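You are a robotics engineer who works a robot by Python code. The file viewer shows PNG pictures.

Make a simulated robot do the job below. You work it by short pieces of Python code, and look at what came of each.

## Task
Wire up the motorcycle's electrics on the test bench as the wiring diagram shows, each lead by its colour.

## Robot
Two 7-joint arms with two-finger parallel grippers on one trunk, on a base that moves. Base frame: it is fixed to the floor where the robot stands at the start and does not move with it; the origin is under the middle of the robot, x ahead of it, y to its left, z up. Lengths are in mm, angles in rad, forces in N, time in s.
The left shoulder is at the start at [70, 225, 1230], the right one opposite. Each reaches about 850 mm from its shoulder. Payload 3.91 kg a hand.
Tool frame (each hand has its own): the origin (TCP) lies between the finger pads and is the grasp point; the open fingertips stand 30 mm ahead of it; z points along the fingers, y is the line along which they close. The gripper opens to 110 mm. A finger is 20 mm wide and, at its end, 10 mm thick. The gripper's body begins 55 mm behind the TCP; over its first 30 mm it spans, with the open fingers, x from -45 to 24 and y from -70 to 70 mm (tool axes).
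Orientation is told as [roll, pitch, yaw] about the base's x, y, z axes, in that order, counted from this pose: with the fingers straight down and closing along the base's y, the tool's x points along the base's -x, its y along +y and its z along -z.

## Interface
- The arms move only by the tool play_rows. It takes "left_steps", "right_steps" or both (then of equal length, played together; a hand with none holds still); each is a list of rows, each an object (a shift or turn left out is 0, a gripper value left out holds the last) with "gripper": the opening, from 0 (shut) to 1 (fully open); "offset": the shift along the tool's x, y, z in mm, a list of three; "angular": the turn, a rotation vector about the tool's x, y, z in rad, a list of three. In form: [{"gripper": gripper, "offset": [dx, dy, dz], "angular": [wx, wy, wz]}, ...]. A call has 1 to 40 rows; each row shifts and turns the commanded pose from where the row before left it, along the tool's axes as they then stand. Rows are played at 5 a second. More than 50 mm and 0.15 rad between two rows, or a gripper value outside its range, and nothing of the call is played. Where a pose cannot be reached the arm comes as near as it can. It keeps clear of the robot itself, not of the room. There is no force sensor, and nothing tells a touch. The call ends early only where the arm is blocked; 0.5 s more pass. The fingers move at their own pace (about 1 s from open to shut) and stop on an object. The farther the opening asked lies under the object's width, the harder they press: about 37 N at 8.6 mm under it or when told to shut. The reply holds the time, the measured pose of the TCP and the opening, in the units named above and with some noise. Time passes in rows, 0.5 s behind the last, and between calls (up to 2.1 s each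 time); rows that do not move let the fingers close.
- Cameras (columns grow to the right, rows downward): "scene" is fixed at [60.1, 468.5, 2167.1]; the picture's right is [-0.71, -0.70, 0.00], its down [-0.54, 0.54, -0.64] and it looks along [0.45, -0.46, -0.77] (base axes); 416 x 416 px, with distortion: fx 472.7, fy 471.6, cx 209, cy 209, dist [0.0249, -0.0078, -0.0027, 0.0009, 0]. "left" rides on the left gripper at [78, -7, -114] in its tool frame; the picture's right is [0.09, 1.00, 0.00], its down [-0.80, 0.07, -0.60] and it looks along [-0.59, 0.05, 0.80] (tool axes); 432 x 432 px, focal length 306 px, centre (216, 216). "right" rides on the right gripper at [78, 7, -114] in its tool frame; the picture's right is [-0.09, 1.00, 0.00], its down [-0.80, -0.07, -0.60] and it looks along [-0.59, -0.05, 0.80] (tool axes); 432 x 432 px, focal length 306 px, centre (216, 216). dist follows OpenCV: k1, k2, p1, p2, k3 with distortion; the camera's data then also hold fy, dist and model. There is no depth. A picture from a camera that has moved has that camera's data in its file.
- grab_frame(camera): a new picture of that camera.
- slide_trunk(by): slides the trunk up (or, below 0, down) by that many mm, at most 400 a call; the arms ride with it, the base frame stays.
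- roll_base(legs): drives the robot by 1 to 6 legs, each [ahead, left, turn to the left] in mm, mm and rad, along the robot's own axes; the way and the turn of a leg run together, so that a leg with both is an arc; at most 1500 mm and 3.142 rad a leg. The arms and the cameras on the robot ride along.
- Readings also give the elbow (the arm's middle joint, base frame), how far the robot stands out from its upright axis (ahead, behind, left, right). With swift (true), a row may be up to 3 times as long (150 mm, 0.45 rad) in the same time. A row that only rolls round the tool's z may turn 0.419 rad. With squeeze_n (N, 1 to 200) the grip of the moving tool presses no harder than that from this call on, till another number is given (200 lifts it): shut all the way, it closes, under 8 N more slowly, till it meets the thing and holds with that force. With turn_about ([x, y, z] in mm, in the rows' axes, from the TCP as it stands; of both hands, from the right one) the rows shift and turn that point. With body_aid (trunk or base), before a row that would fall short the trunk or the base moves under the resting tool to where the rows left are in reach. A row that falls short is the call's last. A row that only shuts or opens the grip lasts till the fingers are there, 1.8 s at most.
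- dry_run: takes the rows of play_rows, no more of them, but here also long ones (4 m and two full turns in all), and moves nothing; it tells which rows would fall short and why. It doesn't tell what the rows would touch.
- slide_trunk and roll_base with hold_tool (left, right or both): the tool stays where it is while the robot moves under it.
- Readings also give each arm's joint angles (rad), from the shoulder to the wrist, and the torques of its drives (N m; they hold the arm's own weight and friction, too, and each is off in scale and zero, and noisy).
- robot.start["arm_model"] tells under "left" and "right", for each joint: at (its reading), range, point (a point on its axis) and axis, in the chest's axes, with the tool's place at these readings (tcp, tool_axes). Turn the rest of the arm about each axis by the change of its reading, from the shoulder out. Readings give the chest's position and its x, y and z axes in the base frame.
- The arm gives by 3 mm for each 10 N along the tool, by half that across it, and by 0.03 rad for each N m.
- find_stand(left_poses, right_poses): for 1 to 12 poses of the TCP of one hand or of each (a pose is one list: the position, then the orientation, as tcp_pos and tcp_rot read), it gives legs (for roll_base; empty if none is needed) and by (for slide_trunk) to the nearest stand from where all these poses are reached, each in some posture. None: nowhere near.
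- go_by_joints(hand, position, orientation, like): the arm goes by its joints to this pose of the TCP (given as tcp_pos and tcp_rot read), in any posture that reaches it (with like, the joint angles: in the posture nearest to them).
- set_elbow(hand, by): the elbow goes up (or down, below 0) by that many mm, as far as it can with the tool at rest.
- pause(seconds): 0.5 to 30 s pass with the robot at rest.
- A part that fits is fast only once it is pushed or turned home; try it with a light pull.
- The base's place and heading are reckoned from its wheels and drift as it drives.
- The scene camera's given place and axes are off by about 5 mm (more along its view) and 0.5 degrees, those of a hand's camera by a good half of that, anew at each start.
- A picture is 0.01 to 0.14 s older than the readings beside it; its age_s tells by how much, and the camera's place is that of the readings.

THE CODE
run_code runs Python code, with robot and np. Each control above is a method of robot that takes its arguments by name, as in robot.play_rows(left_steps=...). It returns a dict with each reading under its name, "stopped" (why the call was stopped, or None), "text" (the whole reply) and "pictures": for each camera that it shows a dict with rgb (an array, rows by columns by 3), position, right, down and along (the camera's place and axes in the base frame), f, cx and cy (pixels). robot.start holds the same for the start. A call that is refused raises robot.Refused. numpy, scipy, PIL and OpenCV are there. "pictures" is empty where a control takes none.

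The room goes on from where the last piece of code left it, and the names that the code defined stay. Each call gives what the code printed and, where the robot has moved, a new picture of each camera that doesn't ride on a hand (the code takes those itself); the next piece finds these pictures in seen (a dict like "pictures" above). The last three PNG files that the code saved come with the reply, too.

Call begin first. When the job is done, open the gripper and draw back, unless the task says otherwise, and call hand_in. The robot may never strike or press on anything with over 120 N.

Request:
begin()

```text
The code runs in /workdir/runs/start0.
time_s: 0.0
left_tcp_pos: [302.7, 50.8, 1122.1]
left_tcp_rot: [0.003, 0.001, 0.0]
left_opening: 110.0
left_joint angles: [2.306, 0.485, -1.644, 2.274, -1.33, 0.665, -2.866]
left_joint torques: [11.41, 2.3, 5.07, -5.7, 0.02, 0.0, -0.1]
left_elbow: [275.0, 348.0, 1412.7]
right_tcp_pos: [376.3, -348.2, 1119.5]
right_tcp_rot: [0.003, 0.001, 0.0]
right_opening: 110.0
right_joint angles: [-0.068, 2.204, 0.281, 2.126, -1.349, 0.625, 2.313]
right_joint torques: [7.25, 7.76, 7.06, -4.8, -0.01, 0.04, -0.05]
right_elbow: [103.5, -463.6, 1409.9]
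trunk travel left (down, up): [-725.0, 215.0]
robot x, y, heading: [1.2, 0.8, 0.001]
stands out: [428.0, 265.0, 407.0, 546.0]
chest position: [4.7, -1.4, 1230.0]
chest axes: [[1.0, 0.0, -0.0029], [0.0, 1.0, 0.0011], [0.0029, -0.0011, 1.0]]
at 0 s; pictures: scene
```

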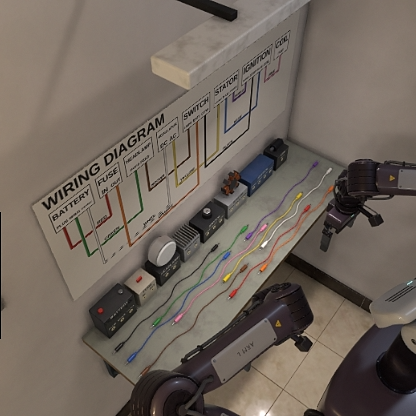

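```python
import numpy as np, cv2
from PIL import Image
print(robot.start.keys())
for k,v in robot.start.items():
    if k not in ('pictures','text'): print(k, v)
def save(p,name,scale=2):
    im=Image.fromarray(p['rgb']); im=im.resize((im.width*scale,im.height*scale),Image.LANCZOS); im.save(name)
for c in ['scene','left','right']:
    r=robot.grab_frame(camera=c)
    p=r['pictures'][c]
    print({k:v for k,v in p.items() if k!='rgb'})
    save(p,c+'.png',3 if c=='scene' else 2)
```

```text
dict_keys(['stopped', 'text', 'time_s', 'left_tcp_pos', 'left_tcp_rot', 'left_opening', 'left_joint angles', 'left_joint torques', 'left_elbow', 'right_tcp_pos', 'right_tcp_rot', 'right_opening', 'right_joint angles', 'right_joint torques', 'right_elbow', 'trunk travel left (down, up)', 'robot x, y, heading', 'stands out', 'chest position', 'chest axes', 'pictures', 'arm_model'])
stopped None
time_s 0.0
left_tcp_pos [302.7, 50.8, 1122.1]
left_tcp_rot [0.003, 0.001, 0.0]
left_opening 110.0
left_joint angles [2.306, 0.485, -1.644, 2.274, -1.33, 0.665, -2.866]
left_joint torques [11.41, 2.3, 5.07, -5.7, 0.02, 0.0, -0.1]
left_elbow [275.0, 348.0, 1412.7]
right_tcp_pos [376.3, -348.2, 1119.5]
right_tcp_rot [0.003, 0.001, 0.0]
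right_opening 110.0
right_joint angles [-0.068, 2.204, 0.281, 2.126, -1.349, 0.625, 2.313]
right_joint torques [7.25, 7.76, 7.06, -4.8, -0.01, 0.04, -0.05]
right_elbow [103.5, -463.6, 1409.9]
trunk travel left (down, up) [-725.0, 215.0]
robot x, y, heading [1.2, 0.8, 0.001]
stands out [428.0, 265.0, 407.0, 546.0]
chest position [4.7, -1.4, 1230.0]
chest axes [[1.0, 0.0, -0.0029], [0.0, 1.0, 0.0011], [0.0029, -0.0011, 1.0]]
arm_model {'left': {'at': [2.30523, 0.48485, -1.64497, 2.27347, -1.33081, 0.66462, -2.86548], 'range': [[-1.15192, 2.96706], [-0.40143, 2.56563], [-2.56563, 2.56563], [0.03491, 2.51327], [-1.46608, 1.46608], [-2.00713, 2.00713], [-3.00197, 3.00197]], 'point': [[66.4, 156.4, 0.2], [66.4, 226.4, 0.1], [125.3, 268.4, 53.6], [270.7, 348.8, 183.6], [250.9, 66.7, 142.8], [295.7, 54.0, 84.0], [295.9, 54.0, 29.0]], 'axis': [[0.0, -1.0, 0.0011], [-0.6723, 0.0008, 0.7403], [-0.6549, -0.4667, -0.5943], [0.6449, 0.0646, -0.7615], [-0.7543, 0.2138, -0.6207], [0.2725, 0.9622, 0.0003], [-0.005, 0.0011, 1.0]], 'slides': [False, False, False, False, False, False, False], 'tcp': [296.6, 53.8, -106.0], 'tool_axes': [[-1.0, -0.0002, -0.005], [-0.0002, 1.0, -0.0011], [0.005, -0.0011, -1.0]]}, 'right': {'at': [-0.06842, 2.20522, 0.28187, 2.12529, -1.34879, 0.6243, 2.31256], 'range': [[-1.15192, 2.96706], [-0.40143, 2.56563], [-2.56563, 2.56563], [0.03491, 2.51327], [-1.46608, 1.46608], [-2.00713, 2.00713], [-3.00197, 3.00197]], 'point': [[66.4, -153.6, 0.6], [66.4, -223.6, 0.6], [69.9, -296.0, 54.0], [97.5, -461.7, 181.5], [338.3, -312.9, 143.3], [368.3, -345.3, 82.7], [368.5, -345.4, 27.7]], 'axis': [[0.0, -1.0, 0.0011], [-0.9979, 0.0001, 0.0654], [0.0388, -0.8048, 0.5923], [-0.2269, 0.5702, 0.7896], [0.5453, -0.5973, 0.5881], [0.7372, 0.6757, 0.0027], [0.0049, -0.0014, -1.0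]], 'slides': [False, False, False, False, False, False, False], 'tcp': [369.2, -345.6, -107.3], 'tool_axes': [[-1.0, -0.0001, -0.0049], [-0.0001, 1.0, -0.0014], [0.0049, -0.0014, -1.0]]}}
{'position': array([  60.1,  468.5, 2167.1]), 'right': array([-0.711 , -0.7031,  0.    ]), 'down': array([-0.5388,  0.5448, -0.6426]), 'along': array([ 0.4518, -0.4569, -0.7662]), 'f': 472.7, 'cx': 209.0, 'cy': 209.0, 'fy': 471.6, 'dist': array([ 0.0249, -0.0078, -0.0027,  0.0009,  0.    ]), 'model': 'radial', 'age_s': 0.096}
{'position': array([ 225.8,   44.3, 1236.8]), 'right': array([-0.0879,  0.9961,  0.0021]), 'down': array([0.802 , 0.0696, 0.5932]), 'along': array([ 0.5907,  0.0539, -0.8051]), 'f': 306.0, 'cx': 216.0, 'cy': 216.0, 'age_s': 0.108}
{'position': array([ 296.7, -341.4, 1232.3]), 'right': array([8.85e-02, 9.96e-01, 8.00e-04]), 'down': array([ 0.8018, -0.0717,  0.5934]), 'along': array([ 0.5911, -0.0518, -0.8049]), 'f': 306.0, 'cx': 216.0, 'cy': 216.0, 'age_s': 0.092}
at 0 s; pictures: scene.png, left.png, right.png
```

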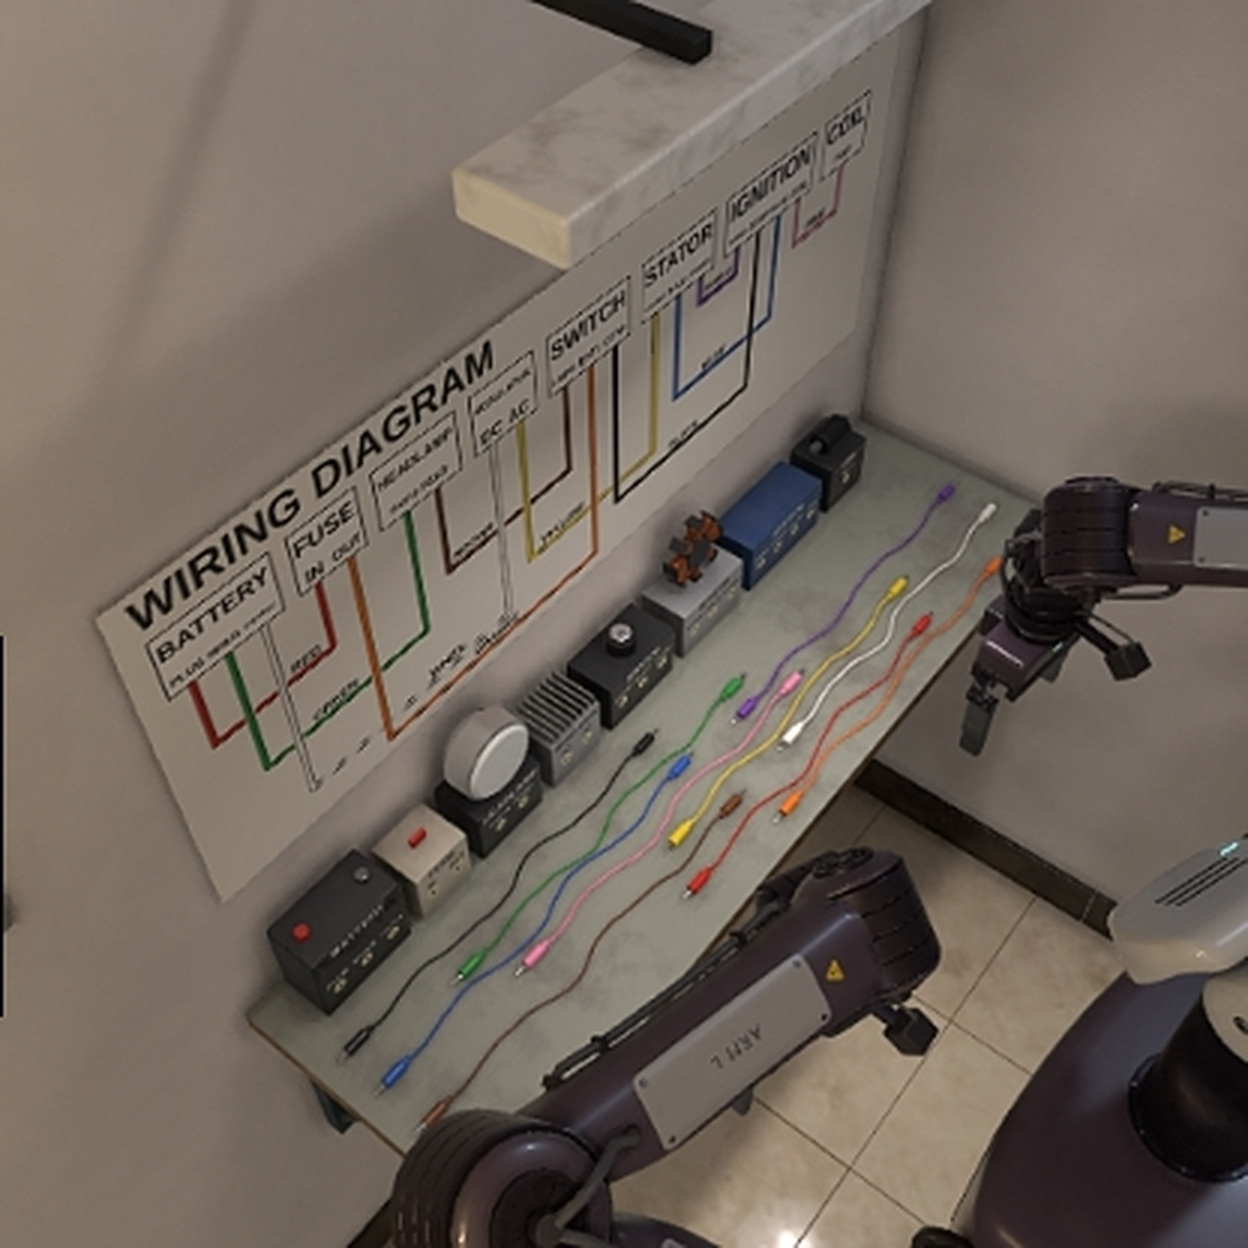

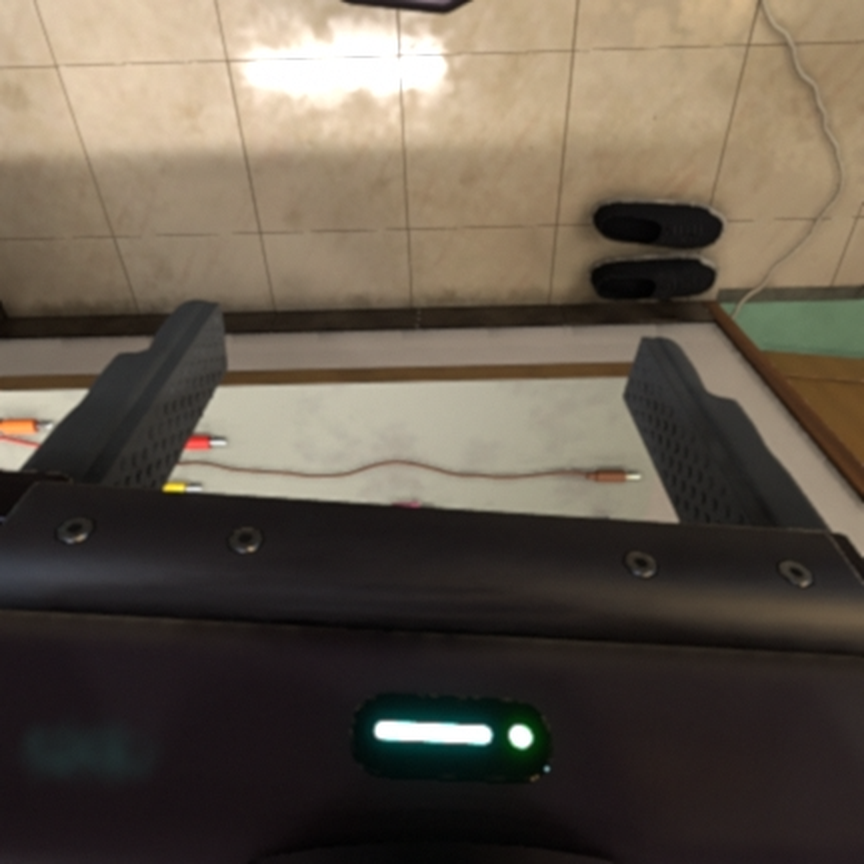

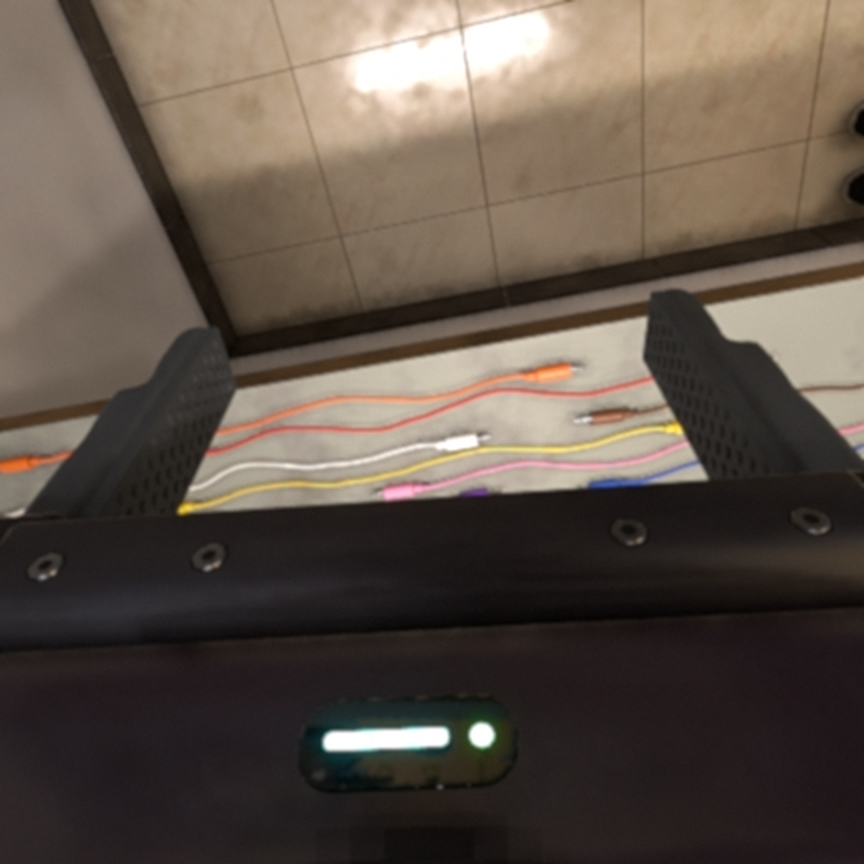

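```python
from scipy.spatial.transform import Rotation as Rot
import time, pickle
R0=np.diag([-1.,1,-1])
def rpy2R(r): return Rot.from_euler('xyz',r).as_matrix()@R0
def R2rpy(R): return Rot.from_matrix(R@R0).as_euler('xyz')
def ray(p,u,v):
    fy=p.get('fy',p['f'])
    x=(u-p['cx'])/p['f']; y=(v-p['cy'])/fy
    if 'dist' in p:
        K=np.array([[p['f'],0,p['cx']],[0,fy,p['cy']],[0,0,1]])
        x,y=cv2.undistortPoints(np.array([[[u,v]]],float),K,np.array(p['dist'],float))[0,0]
    d=p['along']+x*p['right']+y*p['down']
    return np.array(p['position'],float),d/np.linalg.norm(d)
def proj(p,X):
    X=np.asarray(X,float); d=X-p['position']
    x=d@p['right']/(d@p['along']); y=d@p['down']/(d@p['along'])
    if 'dist' in p:
        k1,k2,p1,p2,k3=p['dist']; r2=x*x+y*y; s=1+k1*r2+k2*r2*r2+k3*r2**3
        x,y=x*s+2*p1*x*y+p2*(r2+2*x*x), y*s+p1*(r2+2*y*y)+2*p2*x*y
    return np.stack([p['cx']+p['f']*x,p['cy']+p.get('fy',p['f'])*y],-1)
def tri(obs):
    A=np.zeros((3,3));b=np.zeros(3);rs=[]
    for p,u,v in obs:
        o,d=ray(p,u,v);M=np.eye(3)-np.outer(d,d);A+=M;b+=M@o;rs.append((o,M))
    X=np.linalg.solve(A,b)
    return X,[float(np.linalg.norm(M@(X-o))) for o,M in rs]
def onplane(p,u,v,ax,val):
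    o,d=ray(p,u,v);t=(val-o[ax])/d[ax];return o+t*d
np.set_printoptions(precision=2,suppress=True,linewidth=160)
P={}
for c in ['scene','left','right']:
    r=robot.grab_frame(camera=c);P[c]=r['pictures'][c]
print(r.keys()); print(r['text'])
print(tri([(P['scene'],433/3,1112/3),(P['left'],612/2,476/2)]))
print(tri([(P['scene'],790/3,803/3),(P['right'],550/2,373/2)]))
print(tri([(P['scene'],793/3,735/3),(P['right'],460/2,442/2)]))
print(tri([(P['scene'],699/3,880/3),(P['left'],198/2,442/2)]))
S0=P['scene']
```

```text
dict_keys(['stopped', 'text', 'taken', 'pictures'])
taken
(array([554.83, 231.95, 831.87]), [1.7364279247202208, 1.736427924720317])
(array([ 539.67, -272.94,  833.98]), [2.098257626807424, 2.098257626807558])
(array([ 595.83, -344.16,  838.15]), [2.083173469588627, 2.0831734695887048])
(array([ 536.08, -117.48,  851.19]), [3.704338447087105, 3.7043384470870757])
at 0 s; pictures: none, as the robot has not moved
```

```python
def ortho(p,z,x0,x1,y0,y1,s=1.0,grid=50):
    # image: up=+x, left=+y
    ys=np.arange(y1,y0,-1/s); xs=np.arange(x1,x0,-1/s)
    Y,X=np.meshgrid(ys,xs); W=np.stack([X,Y,np.full_like(X,z)],-1)
    uv=proj(p,W).astype(np.float32)
    im=cv2.remap(p['rgb'],uv[...,0],uv[...,1],cv2.INTER_CUBIC)
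    if grid:
        for y in range(int(np.ceil(y0/grid)*grid),int(y1),grid):
            c=int((y1-y)*s); cv2.line(im,(c,0),(c,8),(255,255,0),1); 
            cv2.putText(im,str(y),(c-12,20),0,0.35,(255,255,0),1)
        for x in range(int(np.ceil(x0/grid)*grid),int(x1),grid):
            c=int((x1-x)*s); cv2.line(im,(0,c),(8,c),(255,255,0),1); cv2.putText(im,str(x),(10,c+4),0,0.35,(255,255,0),1)
    return im
Image.fromarray(ortho(S0,830,400,1000,-900,450,1.1)).save('map.png')
for uv in [(250,1017),(862,415),(1035,500),(420,1150)]:
    print(onplane(S0,uv[0]/3,uv[1]/3,2,828))
```

```text
[758.68 298.15 828.  ]
[ 888.79 -839.17  828.  ]
[ 619.32 -867.3   828.  ]
[535.64 264.38 828.  ]
at 0 s; pictures: map.png
```

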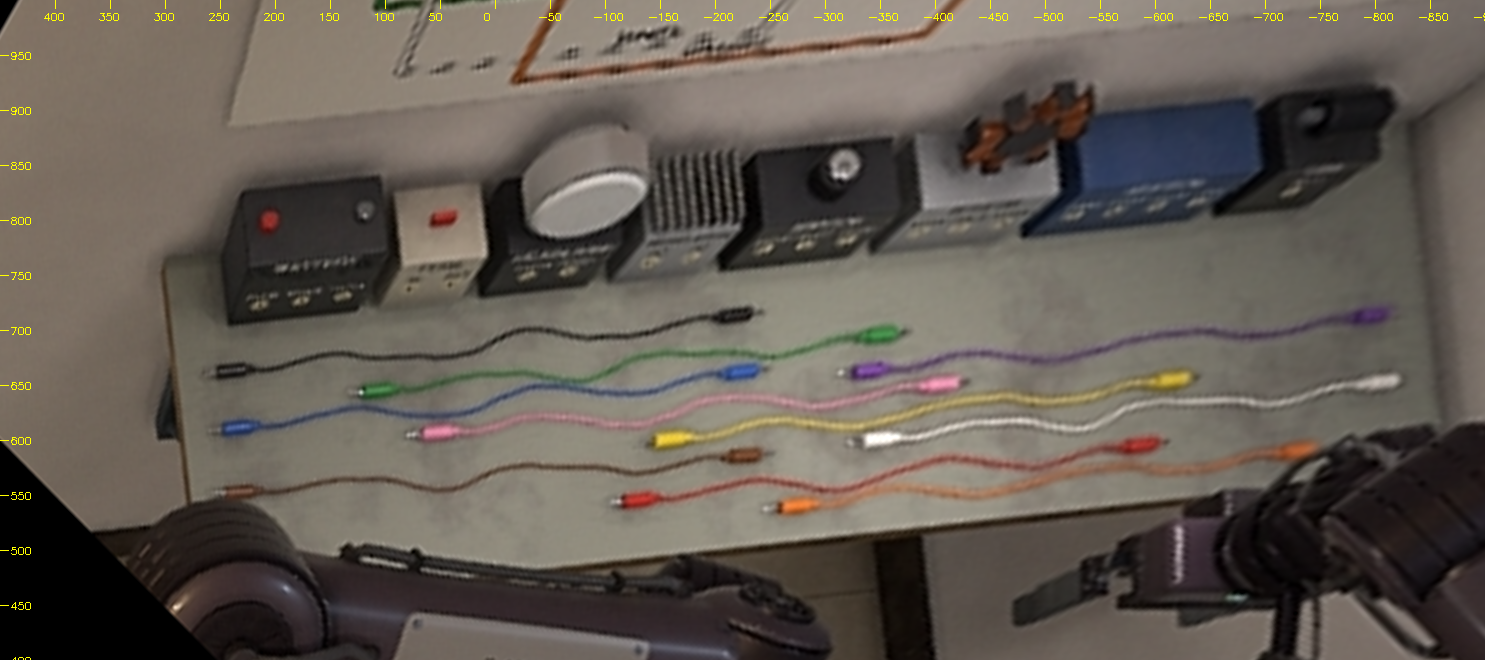

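```python
ST=dict(robot.start)
def upd(r):
    for k,v in r.items():
        if k not in('pictures','text'): ST[k]=v
    if r.get('stopped'): print('STOPPED:',r['stopped'])
    return r
def pose(h): return np.array(ST[h+'_tcp_pos'],float), rpy2R(ST[h+'_tcp_rot'])
def mkrows(p0,R0_,wps,step=45,astep=0.14,grip=None):
    rows=[];p=p0.copy();R=R0_.copy()
    for (p1,R1) in wps:
        p1=np.array(p1,float)
        w=Rot.from_matrix(R.T@R1).as_rotvec()
        n=max(1,int(np.ceil(max(np.linalg.norm(p1-p)/step,np.linalg.norm(w)/astep))))
        dp=(p1-p)/n; dR=Rot.from_rotvec(w/n).as_matrix()
        for i in range(n):
            row={'offset':[float(a) for a in R.T@dp],'angular':[float(a) for a in w/n]}
            if grip is not None: row['gripper']=float(grip)
            rows.append(row); R=R@dR; p=p+dp
    return rows
def play(h,rows,**kw):
    for i in range(0,len(rows),40):
        r=upd(robot.play_rows(**{h+'_steps':rows[i:i+40]},**kw))
        if r.get('stopped'): break
    return r
def move(h,p=None,R=None,grip=None,step=45,astep=0.14,via=(),**kw):
    p0,Rr=pose(h)
    if p is None:p=p0
    if R is None:R=Rr
    r=play(h,mkrows(p0,Rr,list(via)+[(p,R)],step,astep,grip),**kw)
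    p2,R2=pose(h)
    e=np.linalg.norm(p2-p);ea=np.linalg.norm(Rot.from_matrix(R2.T@R).as_rotvec())
    if e>3 or ea>0.03: print('move err',p2-p,ea)
    return r
def dry(h,wps):
    p0,Rr=pose(h)
    r=robot.dry_run(**{h+'_steps':mkrows(p0,Rr,wps,400,1.0)})
    return r['text']
def snap(c):
    p=robot.grab_frame(camera=c)['pictures'][c]
    return p
def show(p,name,scale=2,rot=True,crop=None):
    a=p['rgb']
    if crop: a=a[crop[1]:crop[3],crop[0]:crop[2]]
    if rot: a=a[::-1,::-1]
    a=cv2.resize(np.ascontiguousarray(a),None,fx=scale,fy=scale,interpolation=cv2.INTER_CUBIC)
    Image.fromarray(a).save(name)
A=0.114
print(dry('left',[([480,130,1170],rpy2R([0,-1.2,A]))]))
print(dry('right',[([520,-348,1170],rpy2R([0,-1.2,A]))]))
# diagram corners on wall plane
n=np.array([np.cos(A),np.sin(A),0]); d0=n@np.array([758.7,298,0])
for uv in [(97,617),(225,900),(895,35),(855,330),(568,265),(455,213)]:
    o,d=ray(S0,uv[0]/3,uv[1]/3); print(o+d*(d0-n@o)/(n@d))
```

```text
every row is in reach
every row is in reach
[ 761.28  275.45 1425.62]
[ 761.49  273.6  1030.09]
[ 880.32 -764.23 1411.04]
[ 881.92 -778.18 1014.58]
[ 818.72 -226.22 1428.49]
[ 804.25  -99.81 1546.85]
at 0 s; pictures: scene
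```

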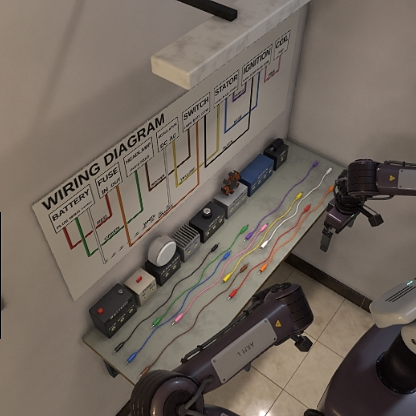

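```python
move('left',[520,110,1250],rpy2R([0,-1.2,A]))
move('right',[570,-400,1250],rpy2R([0,-1.2,A]))
pl=snap('left');pr=snap('right')
show(pl,'a.png',3,crop=(0,0,432,280));show(pr,'b.png',3,crop=(0,0,432,280))
print(ST['left_joint angles'],ST['right_joint angles'])
```

```text
move err [-2.   1.9 -1.6] 0.004035864446947933
move err [-3.   3.3 -0.8] 0.00493937446294072
[2.686, 0.415, -2.107, 2.231, -1.26, -0.38, -2.875] [0.55, 1.782, -0.25, 2.025, -0.623, -0.096, 1.925]
at 6 s; pictures: scene, a.png, b.png
```

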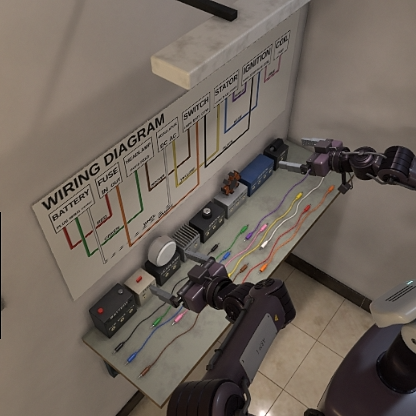

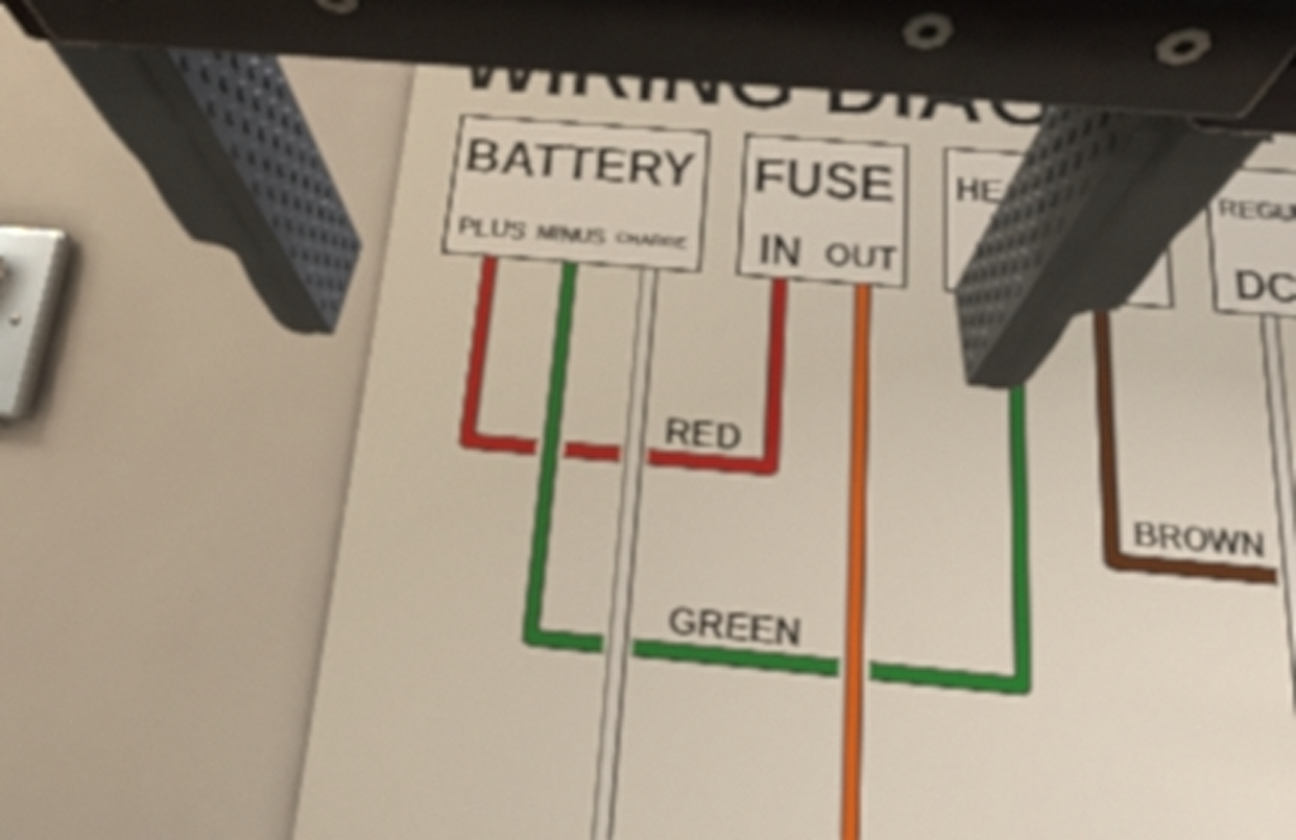

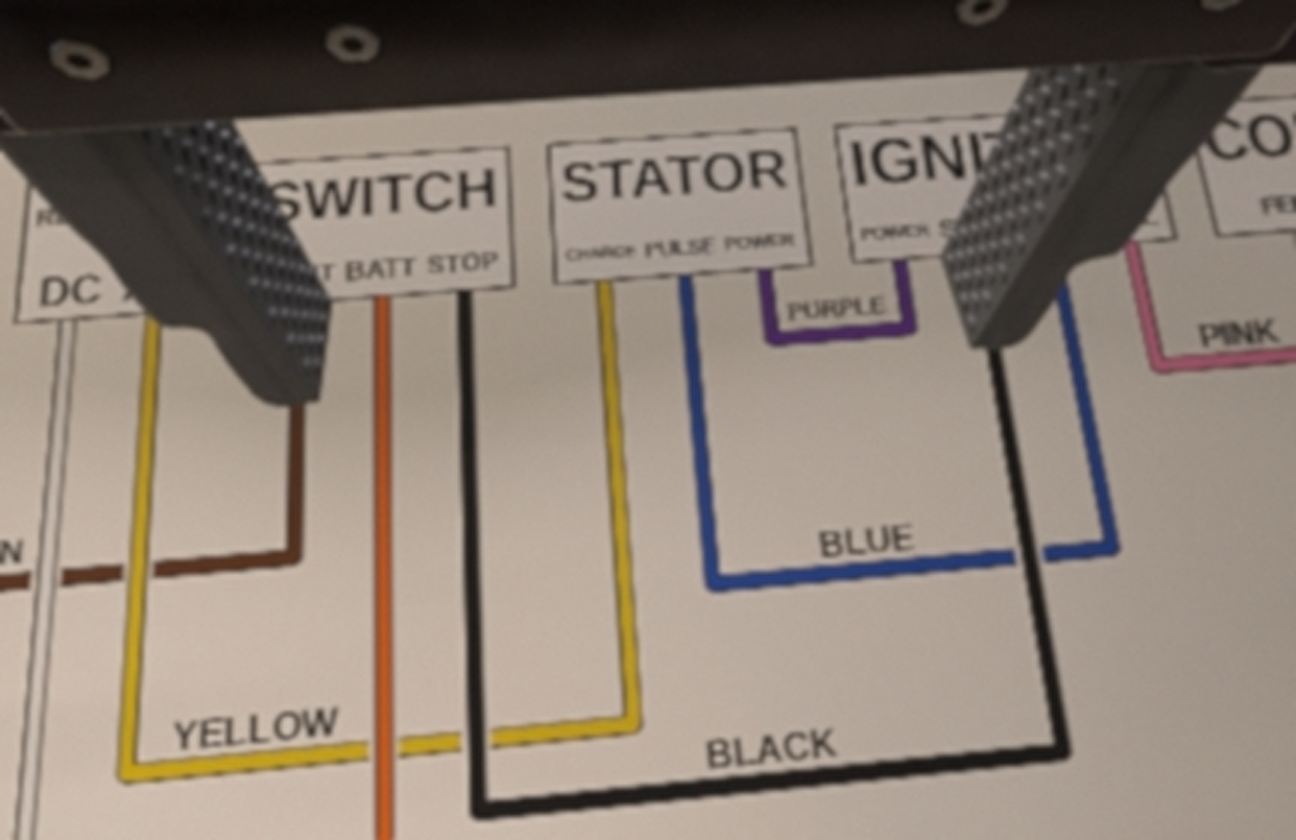

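```python
move('right',[620,-590,1270],rpy2R([0,-1.2,A]))
move('left',[540,-110,1250],rpy2R([0,-1.2,A]))
pl=snap('left');pr=snap('right')
show(pl,'a.png',3,crop=(0,0,432,280));show(pr,'b.png',3,crop=(0,0,432,280))
print(ST['left_joint angles'],ST['right_joint angles'])
```

```text
move err [-1.8  0.3  5.8] 0.00650205749446644
move err [ 0.6 21.5  2.8] 0.004506712971182992
[2.592, -0.225, -1.986, 1.639, -1.309, -0.169, -2.78] [-0.093, 1.868, 0.182, 1.312, -0.447, 0.421, 1.703]
at 9 s; pictures: scene, a.png, b.png
```

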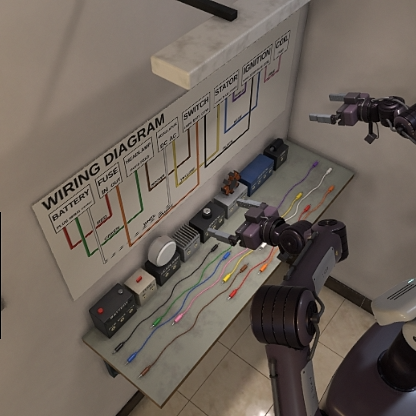

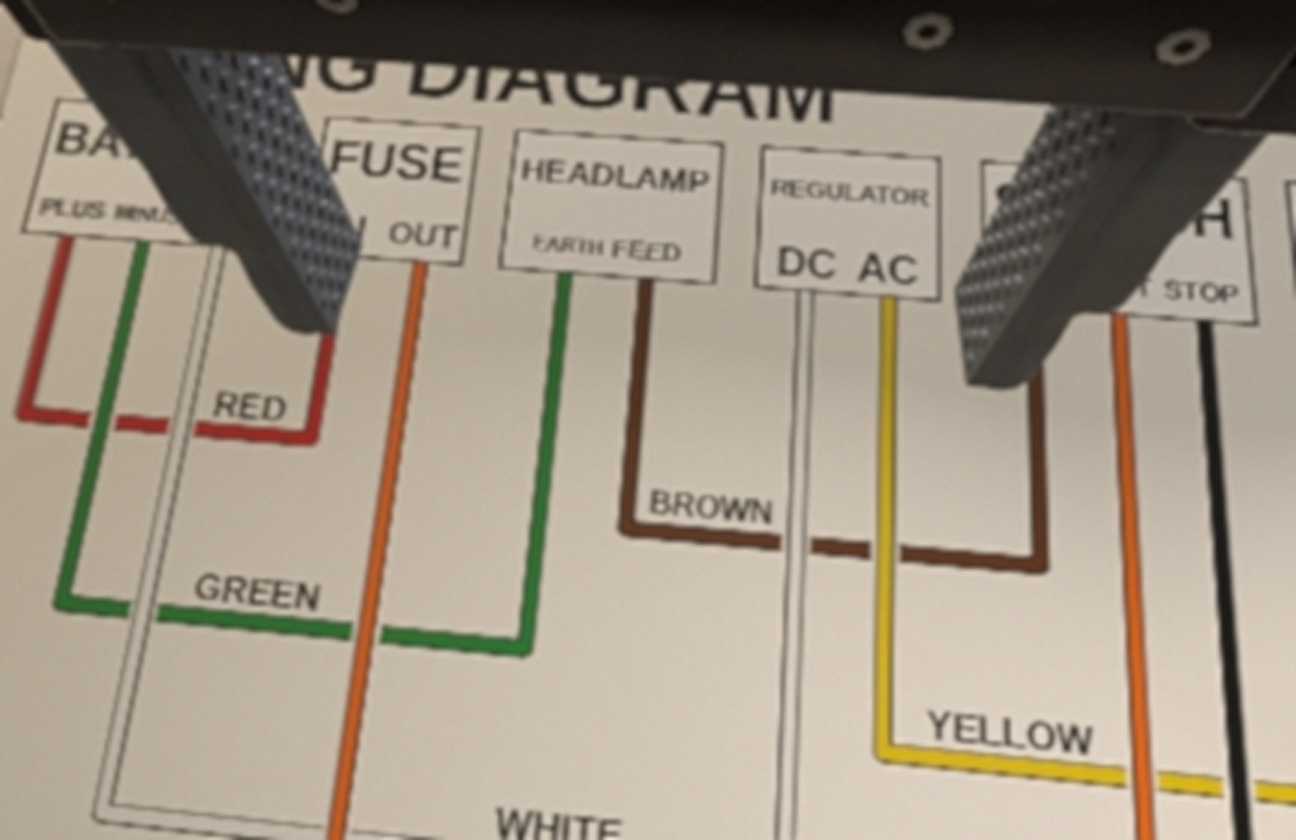

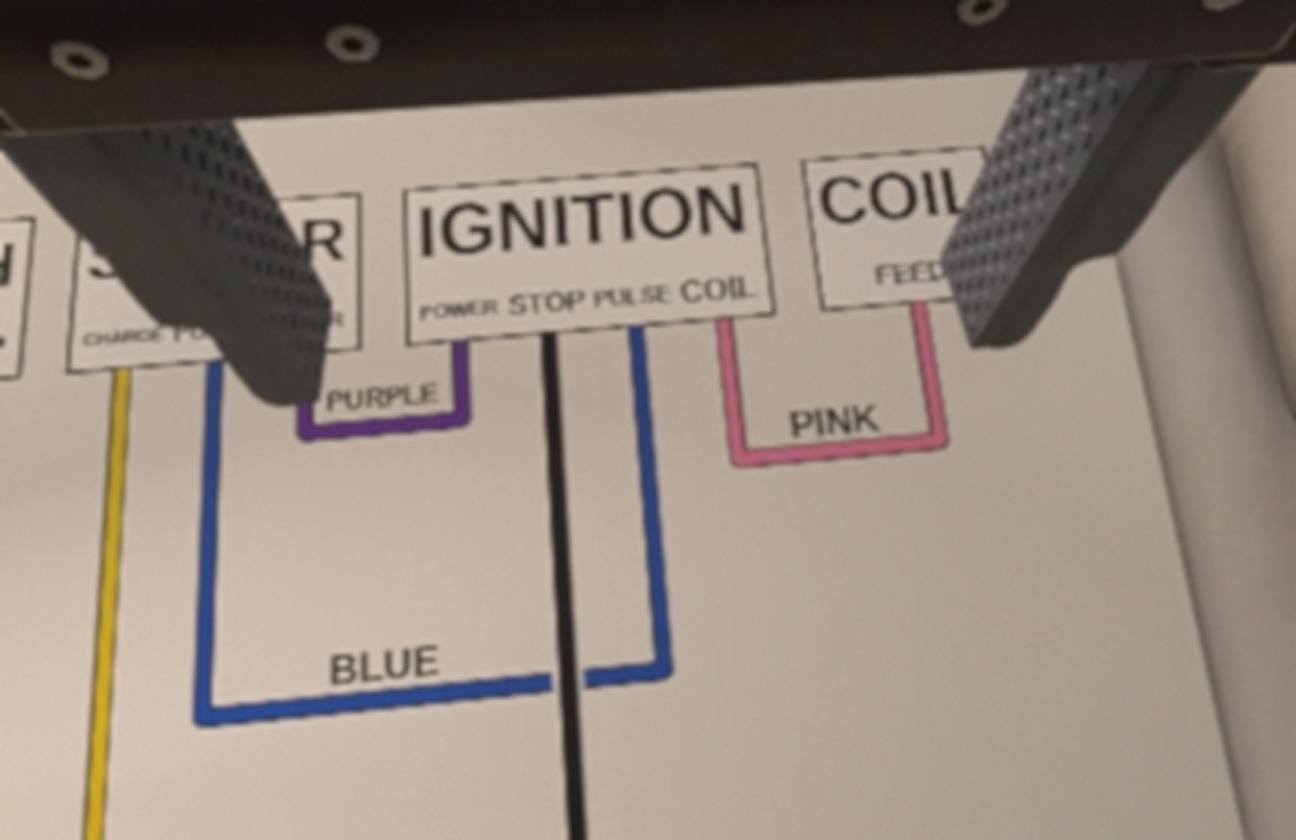

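```python
print(ST['left_tcp_pos'])
r=upd(robot.pause(seconds=0.5)); print(r['text'])
move('left',[500,0,1120],rpy2R([0,-0.9,A]))
r=move('right',[560,-480,1120],rpy2R([0,-0.9,A]))
print(r['text'])
pl=snap('left');pr=snap('right')
show(pl,'a.png',3,crop=(0,0,432,280));show(pr,'b.png',3,crop=(0,0,432,280))
```

```text
[540.6, -88.5, 1252.8]
time_s: 9.4
left_tcp_pos: [539.0, -88.6, 1252.8]
left_tcp_rot: [-0.008, -1.204, 0.12]
left_opening: 110.0
left_joint angles: [2.592, -0.227, -1.986, 1.639, -1.307, -0.171, -2.78]
left_joint torques: [12.77, 10.81, 2.29, -7.19, -0.73, -0.97, -0.03]
left_elbow: [226.3, 141.9, 1473.2]
right_tcp_pos: [619.1, -592.1, 1273.7]
right_tcp_rot: [0.012, -1.204, 0.108]
right_opening: 110.0
right_joint angles: [-0.094, 1.868, 0.182, 1.309, -0.445, 0.424, 1.703]
right_joint torques: [9.63, 14.65, 10.2, -2.16, 1.71, -0.17, -0.1]
right_elbow: [96.6, -508.8, 1318.2]
trunk travel left (down, up): [-725.0, 215.0]
robot x, y, heading: [1.2, 0.8, 0.001]
stands out: [657.0, 265.0, 287.0, 670.0]
chest position: [4.8, -4.0, 1229.2]
chest axes: [[1.0, -0.0001, -0.0034], [0.0001, 1.0, 0.0037], [0.0034, -0.0037, 1.0]]
move err [4.8 1.6 0.8] 0.008062257417538892
move err [ 3.9  0.  -3.5] 0.007515097847036066
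time_s: 13.3
left_tcp_pos: [504.7, 1.2, 1120.8]
left_tcp_rot: [0.002, -0.899, 0.106]
left_opening: 110.0
left_joint angles: [2.445, 0.012, -2.072, 2.012, -1.199, -0.197, -2.674]
left_joint torques: [13.36, 6.54, 4.16, -5.9, -0.76, -0.77, -0.09]
left_elbow: [269.3, 211.1, 1453.2]
right_tcp_pos: [563.9, -480.0, 1116.5]
right_tcp_rot: [0.001, -0.898, 0.106]
right_opening: 110.0
right_joint angles: [0.386, 1.765, -0.368, 1.806, -0.651, 0.065, 1.747]
right_joint torques: [7.95, 11.86, 10.76, -1.71, 1.6, -0.06, -0.06]
right_elbow: [69.4, -522.6, 1286.5]
right joints allow a turn about the tool's z of: [1.222, -5.236]
trunk travel left (down, up): [-725.0, 215.0]
robot x, y, heading: [1.2, 0.8, 0.001]
stands out: [600.0, 265.0, 287.0, 586.0]
chest position: [3.8, -3.6, 1230.6]
chest axes: [[1.0, 0.0, -0.0034], [0.0, 1.0, 0.0025], [0.0034, -0.0025, 1.0]]
at 13 s; pictures: scene, a.png, b.png
```

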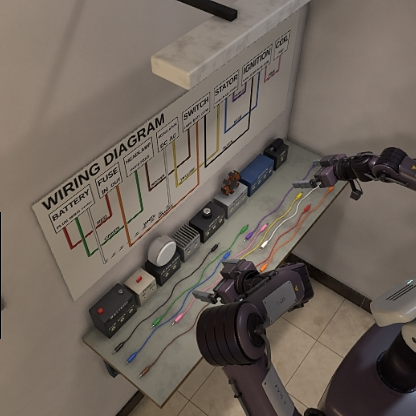

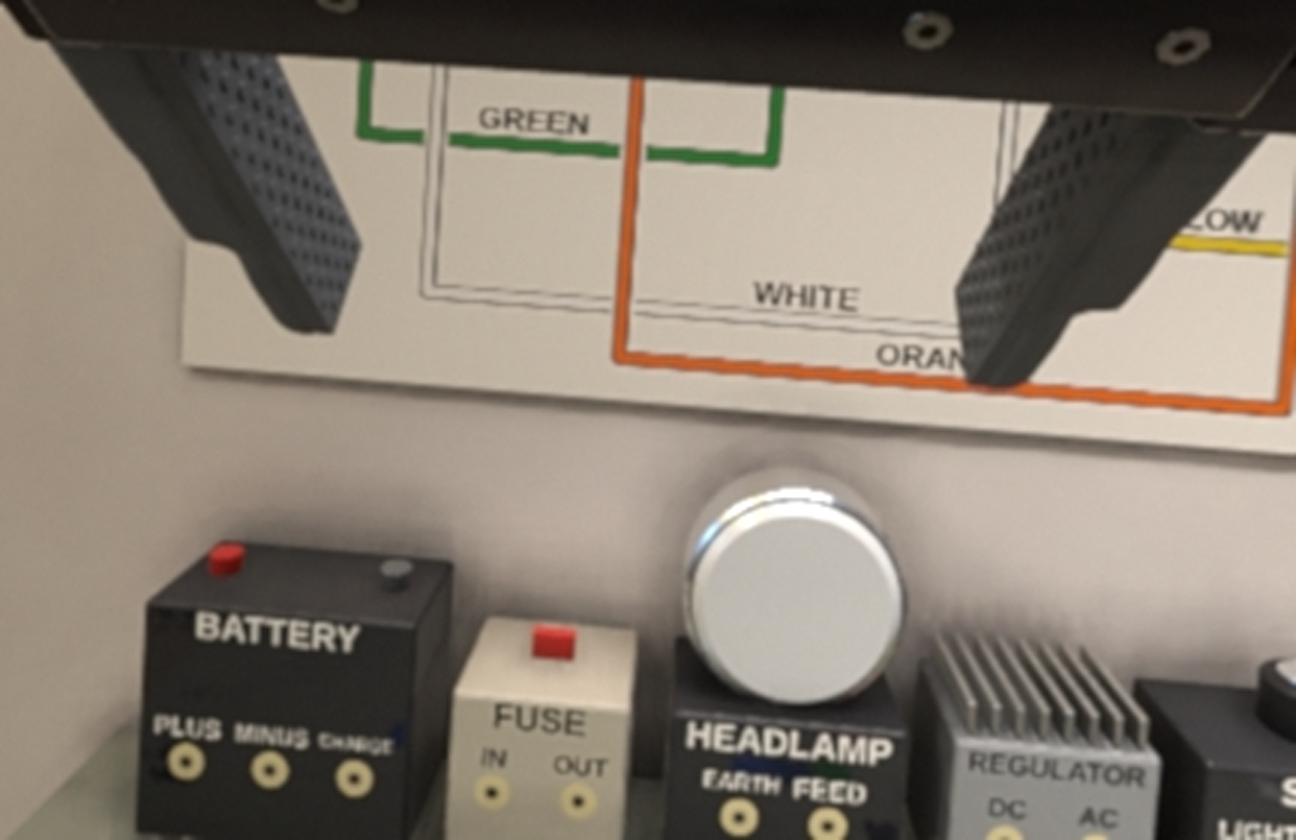

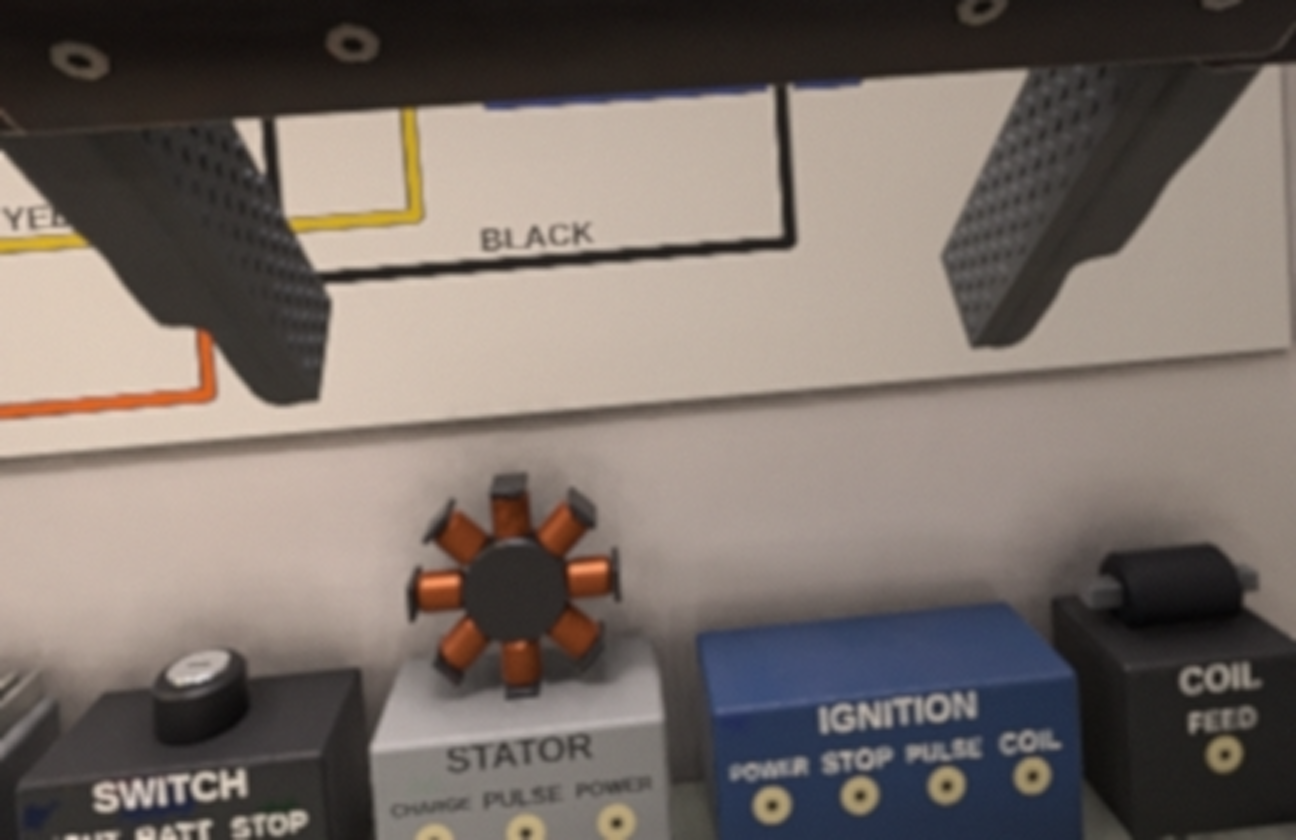

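```python
from scipy.optimize import least_squares
AM=robot.start['arm_model']
def fk(h,q,pts=False):
    m=AM[h];R=np.eye(3);t=np.zeros(3);ps=[];axs=[]
    for i in range(7):
        a=np.array(m['axis'][i],float);a/=np.linalg.norm(a);pt=np.array(m['point'][i])
        ps.append(R@pt+t);axs.append(R@a)
        K=np.array([[0,-a[2],a[1]],[a[2],0,-a[0]],[-a[1],a[0],0]]);th=q[i]-m['at'][i]
        Ri=np.eye(3)+np.sin(th)*K+(1-np.cos(th))*K@K
        t=t+R@(pt-Ri@pt);R=R@Ri
    p=R@np.array(m['tcp'])+t;Rt=R@np.array(m['tool_axes']).T
    return (p,Rt,np.array(ps),np.array(axs)) if pts else (p,Rt)
def fkw(h,st=None):
    st=st or ST
    p,R=fk(h,st[h+'_joint angles']);C=np.array(st['chest axes']).T
    return C@p+st['chest position'],C@R
for h in('left','right'):
    p,R=fkw(h);print(p,ST[h+'_tcp_pos'],R2rpy(R),ST[h+'_tcp_rot'])
def ik(h,p,R,q0,iters=60):
    rg=np.array(AM[h]['range']);q=np.array(q0,float);mid=rg.mean(1);hw=(rg[:,1]-rg[:,0])/2
    for it in range(iters):
        pp,RR,ps,axs=fk(h,q,True)
        e=np.r_[(p-pp)/200,Rot.from_matrix(R@RR.T).as_rotvec()]
        J=np.r_[np.cross(axs,pp-ps).T/200,axs.T]
        Ji=J.T@np.linalg.inv(J@J.T+1e-3*np.eye(6))
        x=(q-mid)/hw
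        dq=Ji@e+((np.eye(7)-Ji@J)@(-0.3*x**7) if it<iters-8 else 0)
        dq*=min(1,0.4/ (np.abs(dq).max()+1e-9))
        q=np.clip(q+dq,rg[:,0]+0.02,rg[:,1]-0.02)
    pp,RR,ps,axs=fk(h,q,True)
    err=np.linalg.norm(p-pp)+200*np.linalg.norm(Rot.from_matrix(R@RR.T).as_rotvec())
    return q,err,min((q-rg[:,0]).min(),(rg[:,1]-q).min()),ps[3]
rng=np.random.default_rng(0)
def iks(h,p,R,n=10):
    rg=np.array(AM[h]['range']);out=[]
    for i in range(n):
        q,e,m,el=ik(h,np.array(p,float),R,rng.uniform(rg[:,0],rg[:,1]))
        if e<2 and not any(np.abs(q-o[0]).max()<0.4 for o in out): out.append((q,m,el))
    return out
T=0.52
for y in (100,-100,-250,-450):
  for yaw in (-np.pi/2,0,np.pi/2):
    p=[650 if yaw==0 else 580,y,-350]
    for q,m,el in iks('right',p,rpy2R([0,-T,yaw])): print(y,round(yaw,2),q,round(m,2),el)
```

```text
[ 500.2     1.92 1121.3 ] [504.7, 1.2, 1120.8] [-0.   -0.9   0.11] [0.002, -0.899, 0.106]
[ 560.21 -479.25 1118.74] [563.9, -480.0, 1116.5] [-0.   -0.9   0.11] [0.001, -0.898, 0.106]
100 0 [ 0.77 -0.29 -0.71  0.87  0.14 -1.25  0.62] 0.11 [ 275.46 -125.87 -192.1 ]
100 0 [ 1.12 -0.2  -1.11  0.67 -0.85 -0.95  1.81] 0.2 [ 332.4  -147.04 -116.83]
100 1.57 [ 1.38  0.02 -1.67  0.84 -0.98  0.28  0.86] 0.42 [ 361.22 -210.61  -57.08]
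-100 -1.57 [ 0.74 -0.03 -0.65  1.07 -0.13 -1.97  2.17] 0.04 [ 280.66 -204.08 -209.41]
-100 -1.57 [ 0.78  0.01 -0.84  1.05  0.34 -1.97  1.81] 0.03 [ 288.41 -210.85 -201.75]
-100 0 [ 1.15  0.41 -1.27  1.22 -1.04 -0.71  2.05] 0.42 [ 326.97 -325.31 -109.7 ]
-100 0 [ 0.47 -0.09 -0.33  1.35  0.39 -1.31 -0.05] 0.31 [ 218.95 -191.55 -256.48]
-100 1.57 [ 0.57 -0.31  0.19  1.27  0.6  -1.86 -2.14] 0.09 [ 237.89 -135.23 -229.99]
-100 1.57 [ 1.43  0.54 -1.73  1.18 -0.98  0.39  0.71] 0.49 [ 330.69 -361.11  -40.11]
-100 1.57 [ 1.7  -0.35  2.38  1.06  1.29  0.08  2.42] 0.05 [ 352.51 -133.84   23.33]
-250 -1.57 [ 0.63  0.28 -0.59  1.3   0.14 -1.92  1.76] 0.08 [ 251.21 -296.4  -225.09]
-250 0 [ 0.44  0.13  0.04  1.41 -0.52 -1.3   0.47] 0.53 [ 211.12 -263.4  -259.9 ]
-250 0 [ 0.45 -0.13  0.12  1.41  0.48 -1.3  -0.59] 0.27 [ 215.41 -186.35 -257.85]
-250 0 [ 0.73  0.57 -0.57  1.3  -1.05 -0.87  1.47] 0.42 [ 251.56 -376.88 -180.  ]
-250 0 [ 1.35  0.76 -1.62  1.34 -0.87 -0.37  2.03] 0.59 [ 292.23 -415.25  -51.16]
-250 1.57 [1.64 0.   2.35 0.91 1.41 0.2  2.26] 0.06 [ 366.68 -237.98    8.09]
-250 1.57 [ 1.45  0.74 -1.78  1.06 -1.08  0.55  0.4 ] 0.38 [ 299.05 -411.44  -31.04]
-450 -1.57 [ 1.48 -0.31  1.84  1.12  0.86  0.39 -0.92] 0.09 [ 356.57 -151.49  -31.44]
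-450 -1.57 [ 1.6   0.58 -2.18  0.94 -1.31 -0.11 -2.73] 0.16 [ 326.79 -373.97   -1.02]
-450 -1.57 [ 0.64  0.46 -0.47  1.1   0.91 -1.71  0.79] 0.29 [ 244.02 -349.   -207.04]
-450 -1.57 [ 0.54  0.48 -0.22  1.24  0.02 -1.71  1.51] 0.29 [ 221.18 -357.51 -219.63]
-450 0 [ 0.58  0.33  0.42  1.09 -0.78 -1.18  0.28] 0.69 [ 237.28 -327.83 -223.74]
-450 0 [ 0.79  0.83 -0.54  1.   -1.02 -0.5   1.17] 0.45 [ 228.67 -437.88 -134.1 ]
-450 0 [ 1.2   0.98 -1.39  1.07 -0.84 -0.13  1.56] 0.62 [ 239.21 -461.81  -60.95]
-450 1.57 [ 1.48  0.61 -2.47  0.41 -0.82  1.31  0.23] 0.1 [ 316.51 -386.18  -37.16]
-450 1.57 [ 1.03  0.49  0.86  0.28 -0.91 -1.76 -1.39] 0.24 [ 294.17 -378.23 -120.29]
at 13 s; pictures: none, as the robot has not moved
```

```python
t0=time.time()
def track(h,q,wps):
    ms=[]
    for p,R in wps:
        q,e,m,el=ik(h,np.array(p,float),R,q,25);ms.append(m if e<2 else -1)
    return q,min(ms)
for dz in (-350,-450,-550):
  for xs in (700,600,520):
    s=''
    for y in (100,-50,-225,-400,-550):
        q,e,m,el=ik('right',np.array([xs-30,y,dz+20.]),rpy2R([0,-T,0]),[0.6,0.5,-0.2,1.4,-0.6,-1.0,0.8])
        if e>2: s+='   ---------------  ';continue
        o=[]
        for sg in (-1,1):
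            q2,m2=track('right',q,[([xs-30-110*k/4,y,dz+20-20*k/4],rpy2R([0,-T,sg*np.pi/2*k/4])) for k in range(1,5)])
            o.append(m2)
        s+=' | %5.2f %5.2f %5.2f'%(o[0],m,o[1])
    print(dz,xs,s)
print(time.time()-t0)
```

```text
-350 700  | -1.00  0.16  0.28 | -1.00  0.48  0.19 |  0.03  0.61  0.07 |  0.20  0.52 -1.00 |  0.42  0.48 -1.00
-350 600  | -1.00  0.30  0.16 | -1.00  0.51 -1.00 | -1.00  0.48 -1.00 |  0.04  0.29  0.21 |  0.31  0.24  0.15
-350 520  | -1.00  0.38 -1.00 | -1.00  0.43  0.03 | -1.00  0.35 -1.00 | -1.00  0.46  0.51 |  0.11  0.48  0.27
-450 700    ---------------   |  0.20  0.49  0.29 |  0.28  0.72  0.23 |  0.44  0.75  0.28 |  0.43  0.17 -1.00
-450 600  | -1.00  0.33  0.42 |  0.06  0.65  0.34 |  0.14  0.81  0.33 |  0.35  0.58  0.29 |  0.56  0.52  0.18
-450 520  |  0.03  0.44  0.40 | -1.00  0.71  0.37 |  0.10  0.66  0.37 |  0.35  0.52  0.32 |  0.57  0.47  0.31
-550 700    ---------------   | -1.00  0.33  0.35 |  0.40  0.65  0.36 |  0.55  0.32 -1.00   ---------------  
-550 600  | -1.00  0.20  0.38 |  0.25  0.60  0.52 |  0.44  0.83  0.39 |  0.64  0.87  0.34 |  0.82  0.39 -1.00
-550 520  | -1.00  0.37  0.52 |  0.24  0.74  0.60 |  0.35  0.93  0.47 |  0.62  0.88  0.37 |  0.81  0.71  0.30
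2.674635887145996
at 13 s; pictures: none, as the robot has not moved
```

```python
print(onplane(S0,568/3,265/3,2,1547))
upd(robot.slide_trunk(by=170))
print(ST['chest position'],ST['left_tcp_pos'],ST['right_tcp_pos'])
def chestT():
    return np.array(ST['chest position'],float),np.array(ST['chest axes']).T
def ikw(h,p,R,q0=None):
    c,C=chestT()
    if q0 is None: q0=[0.5,0.5,-0.2,1.4,-0.5,-1.0,0.7 if h=='right' else -0.7]
    return ik(h,C.T@(np.array(p,float)-c),C.T@R,q0)
for h,y in(('left',280),('right',-280)):
    print(h,ikw(h,[420,y,1100],rpy2R([0,-T,0])))
    print(h,ikw(h,[560,y,900],rpy2R([0,-T,0])))
```

```text
[ 697.   -114.75 1547.  ]
[4.8, -3.1, 1398.6] [504.3, 0.9, 1290.5] [565.0, -479.3, 1285.5]
left (array([-0.23, -0.02,  0.05,  2.35,  0.63, -1.61, -0.68]), np.float64(2.0166318451417477e-13), np.float64(0.16615644495387905), array([  19.03,  221.69, -296.72]))
left (array([ 0.06,  0.16,  0.06,  1.45, -0.3 , -0.98,  0.27]), np.float64(6.331628495203402e-13), np.float64(0.5570493637746482), array([ 106.14,  273.78, -294.09]))
right (array([-0.24, -0.06,  0.08,  2.36,  0.49, -1.6 , -0.58]), np.float64(2.1116266150487396e-13), np.float64(0.15712956893331986), array([  15.29, -208.47, -295.27]))
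right (array([ 0.13,  0.45, -0.23,  1.43, -0.49, -0.87,  0.79]), np.float64(6.157624301534101e-13), np.float64(0.8539899056447784), array([ 122.43, -350.91, -265.92]))
at 16 s; pictures: scene
```

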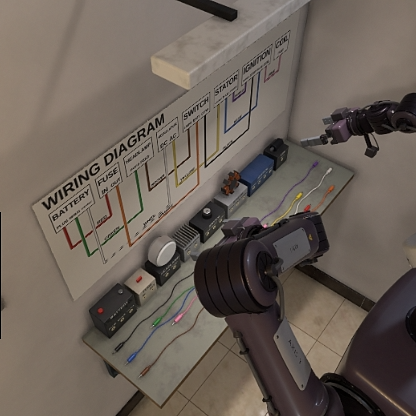

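```python
for h,y in(('left',300),('right',-300)):
    q,e,m,el=ikw(h,[460,y,1060],rpy2R([0,-T,0]),[0.1,0.45,-0.23,1.8,-0.5,-1.1,0.79 if h=='right' else -0.79])
    print(q,e,m)
    try:
        r=upd(robot.go_by_joints(hand=h,position=[460,y,1060],orientation=[0,-T,0],like=[float(a) for a in q]))
        print(ST[h+'_joint angles'],ST[h+'_tcp_pos'],ST[h+'_tcp_rot'])
    except robot.Refused as ex: print('refused',ex)
print(r['text'])
```

```text
[-0.11 -0.27  0.35  2.16 -0.03 -1.49 -0.4 ] 2.8384976681254865e-13 0.13591480588161187
refused it found no way there; nothing moved
[-0.03 -0.3   0.54  2.13 -0.74 -1.5   0.14] 4.2688211993656995e-13 0.10270416921829806
refused it found no way there; nothing moved
time_s: 13.3
left_tcp_pos: [504.7, 1.2, 1120.8]
left_tcp_rot: [0.002, -0.899, 0.106]
left_opening: 110.0
left_joint angles: [2.445, 0.012, -2.072, 2.012, -1.199, -0.197, -2.674]
left_joint torques: [13.36, 6.54, 4.16, -5.9, -0.76, -0.77, -0.09]
left_elbow: [269.3, 211.1, 1453.2]
right_tcp_pos: [563.9, -480.0, 1116.5]
right_tcp_rot: [0.001, -0.898, 0.106]
right_opening: 110.0
right_joint angles: [0.386, 1.765, -0.368, 1.806, -0.651, 0.065, 1.747]
right_joint torques: [7.95, 11.86, 10.76, -1.71, 1.6, -0.06, -0.06]
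right_elbow: [69.4, -522.6, 1286.5]
right joints allow a turn about the tool's z of: [1.222, -5.236]
trunk travel left (down, up): [-725.0, 215.0]
robot x, y, heading: [1.2, 0.8, 0.001]
stands out: [600.0, 265.0, 287.0, 586.0]
chest position: [3.8, -3.6, 1230.6]
chest axes: [[1.0, 0.0, -0.0034], [0.0, 1.0, 0.0025], [0.0034, -0.0025, 1.0]]
at 16 s; pictures: scene
```

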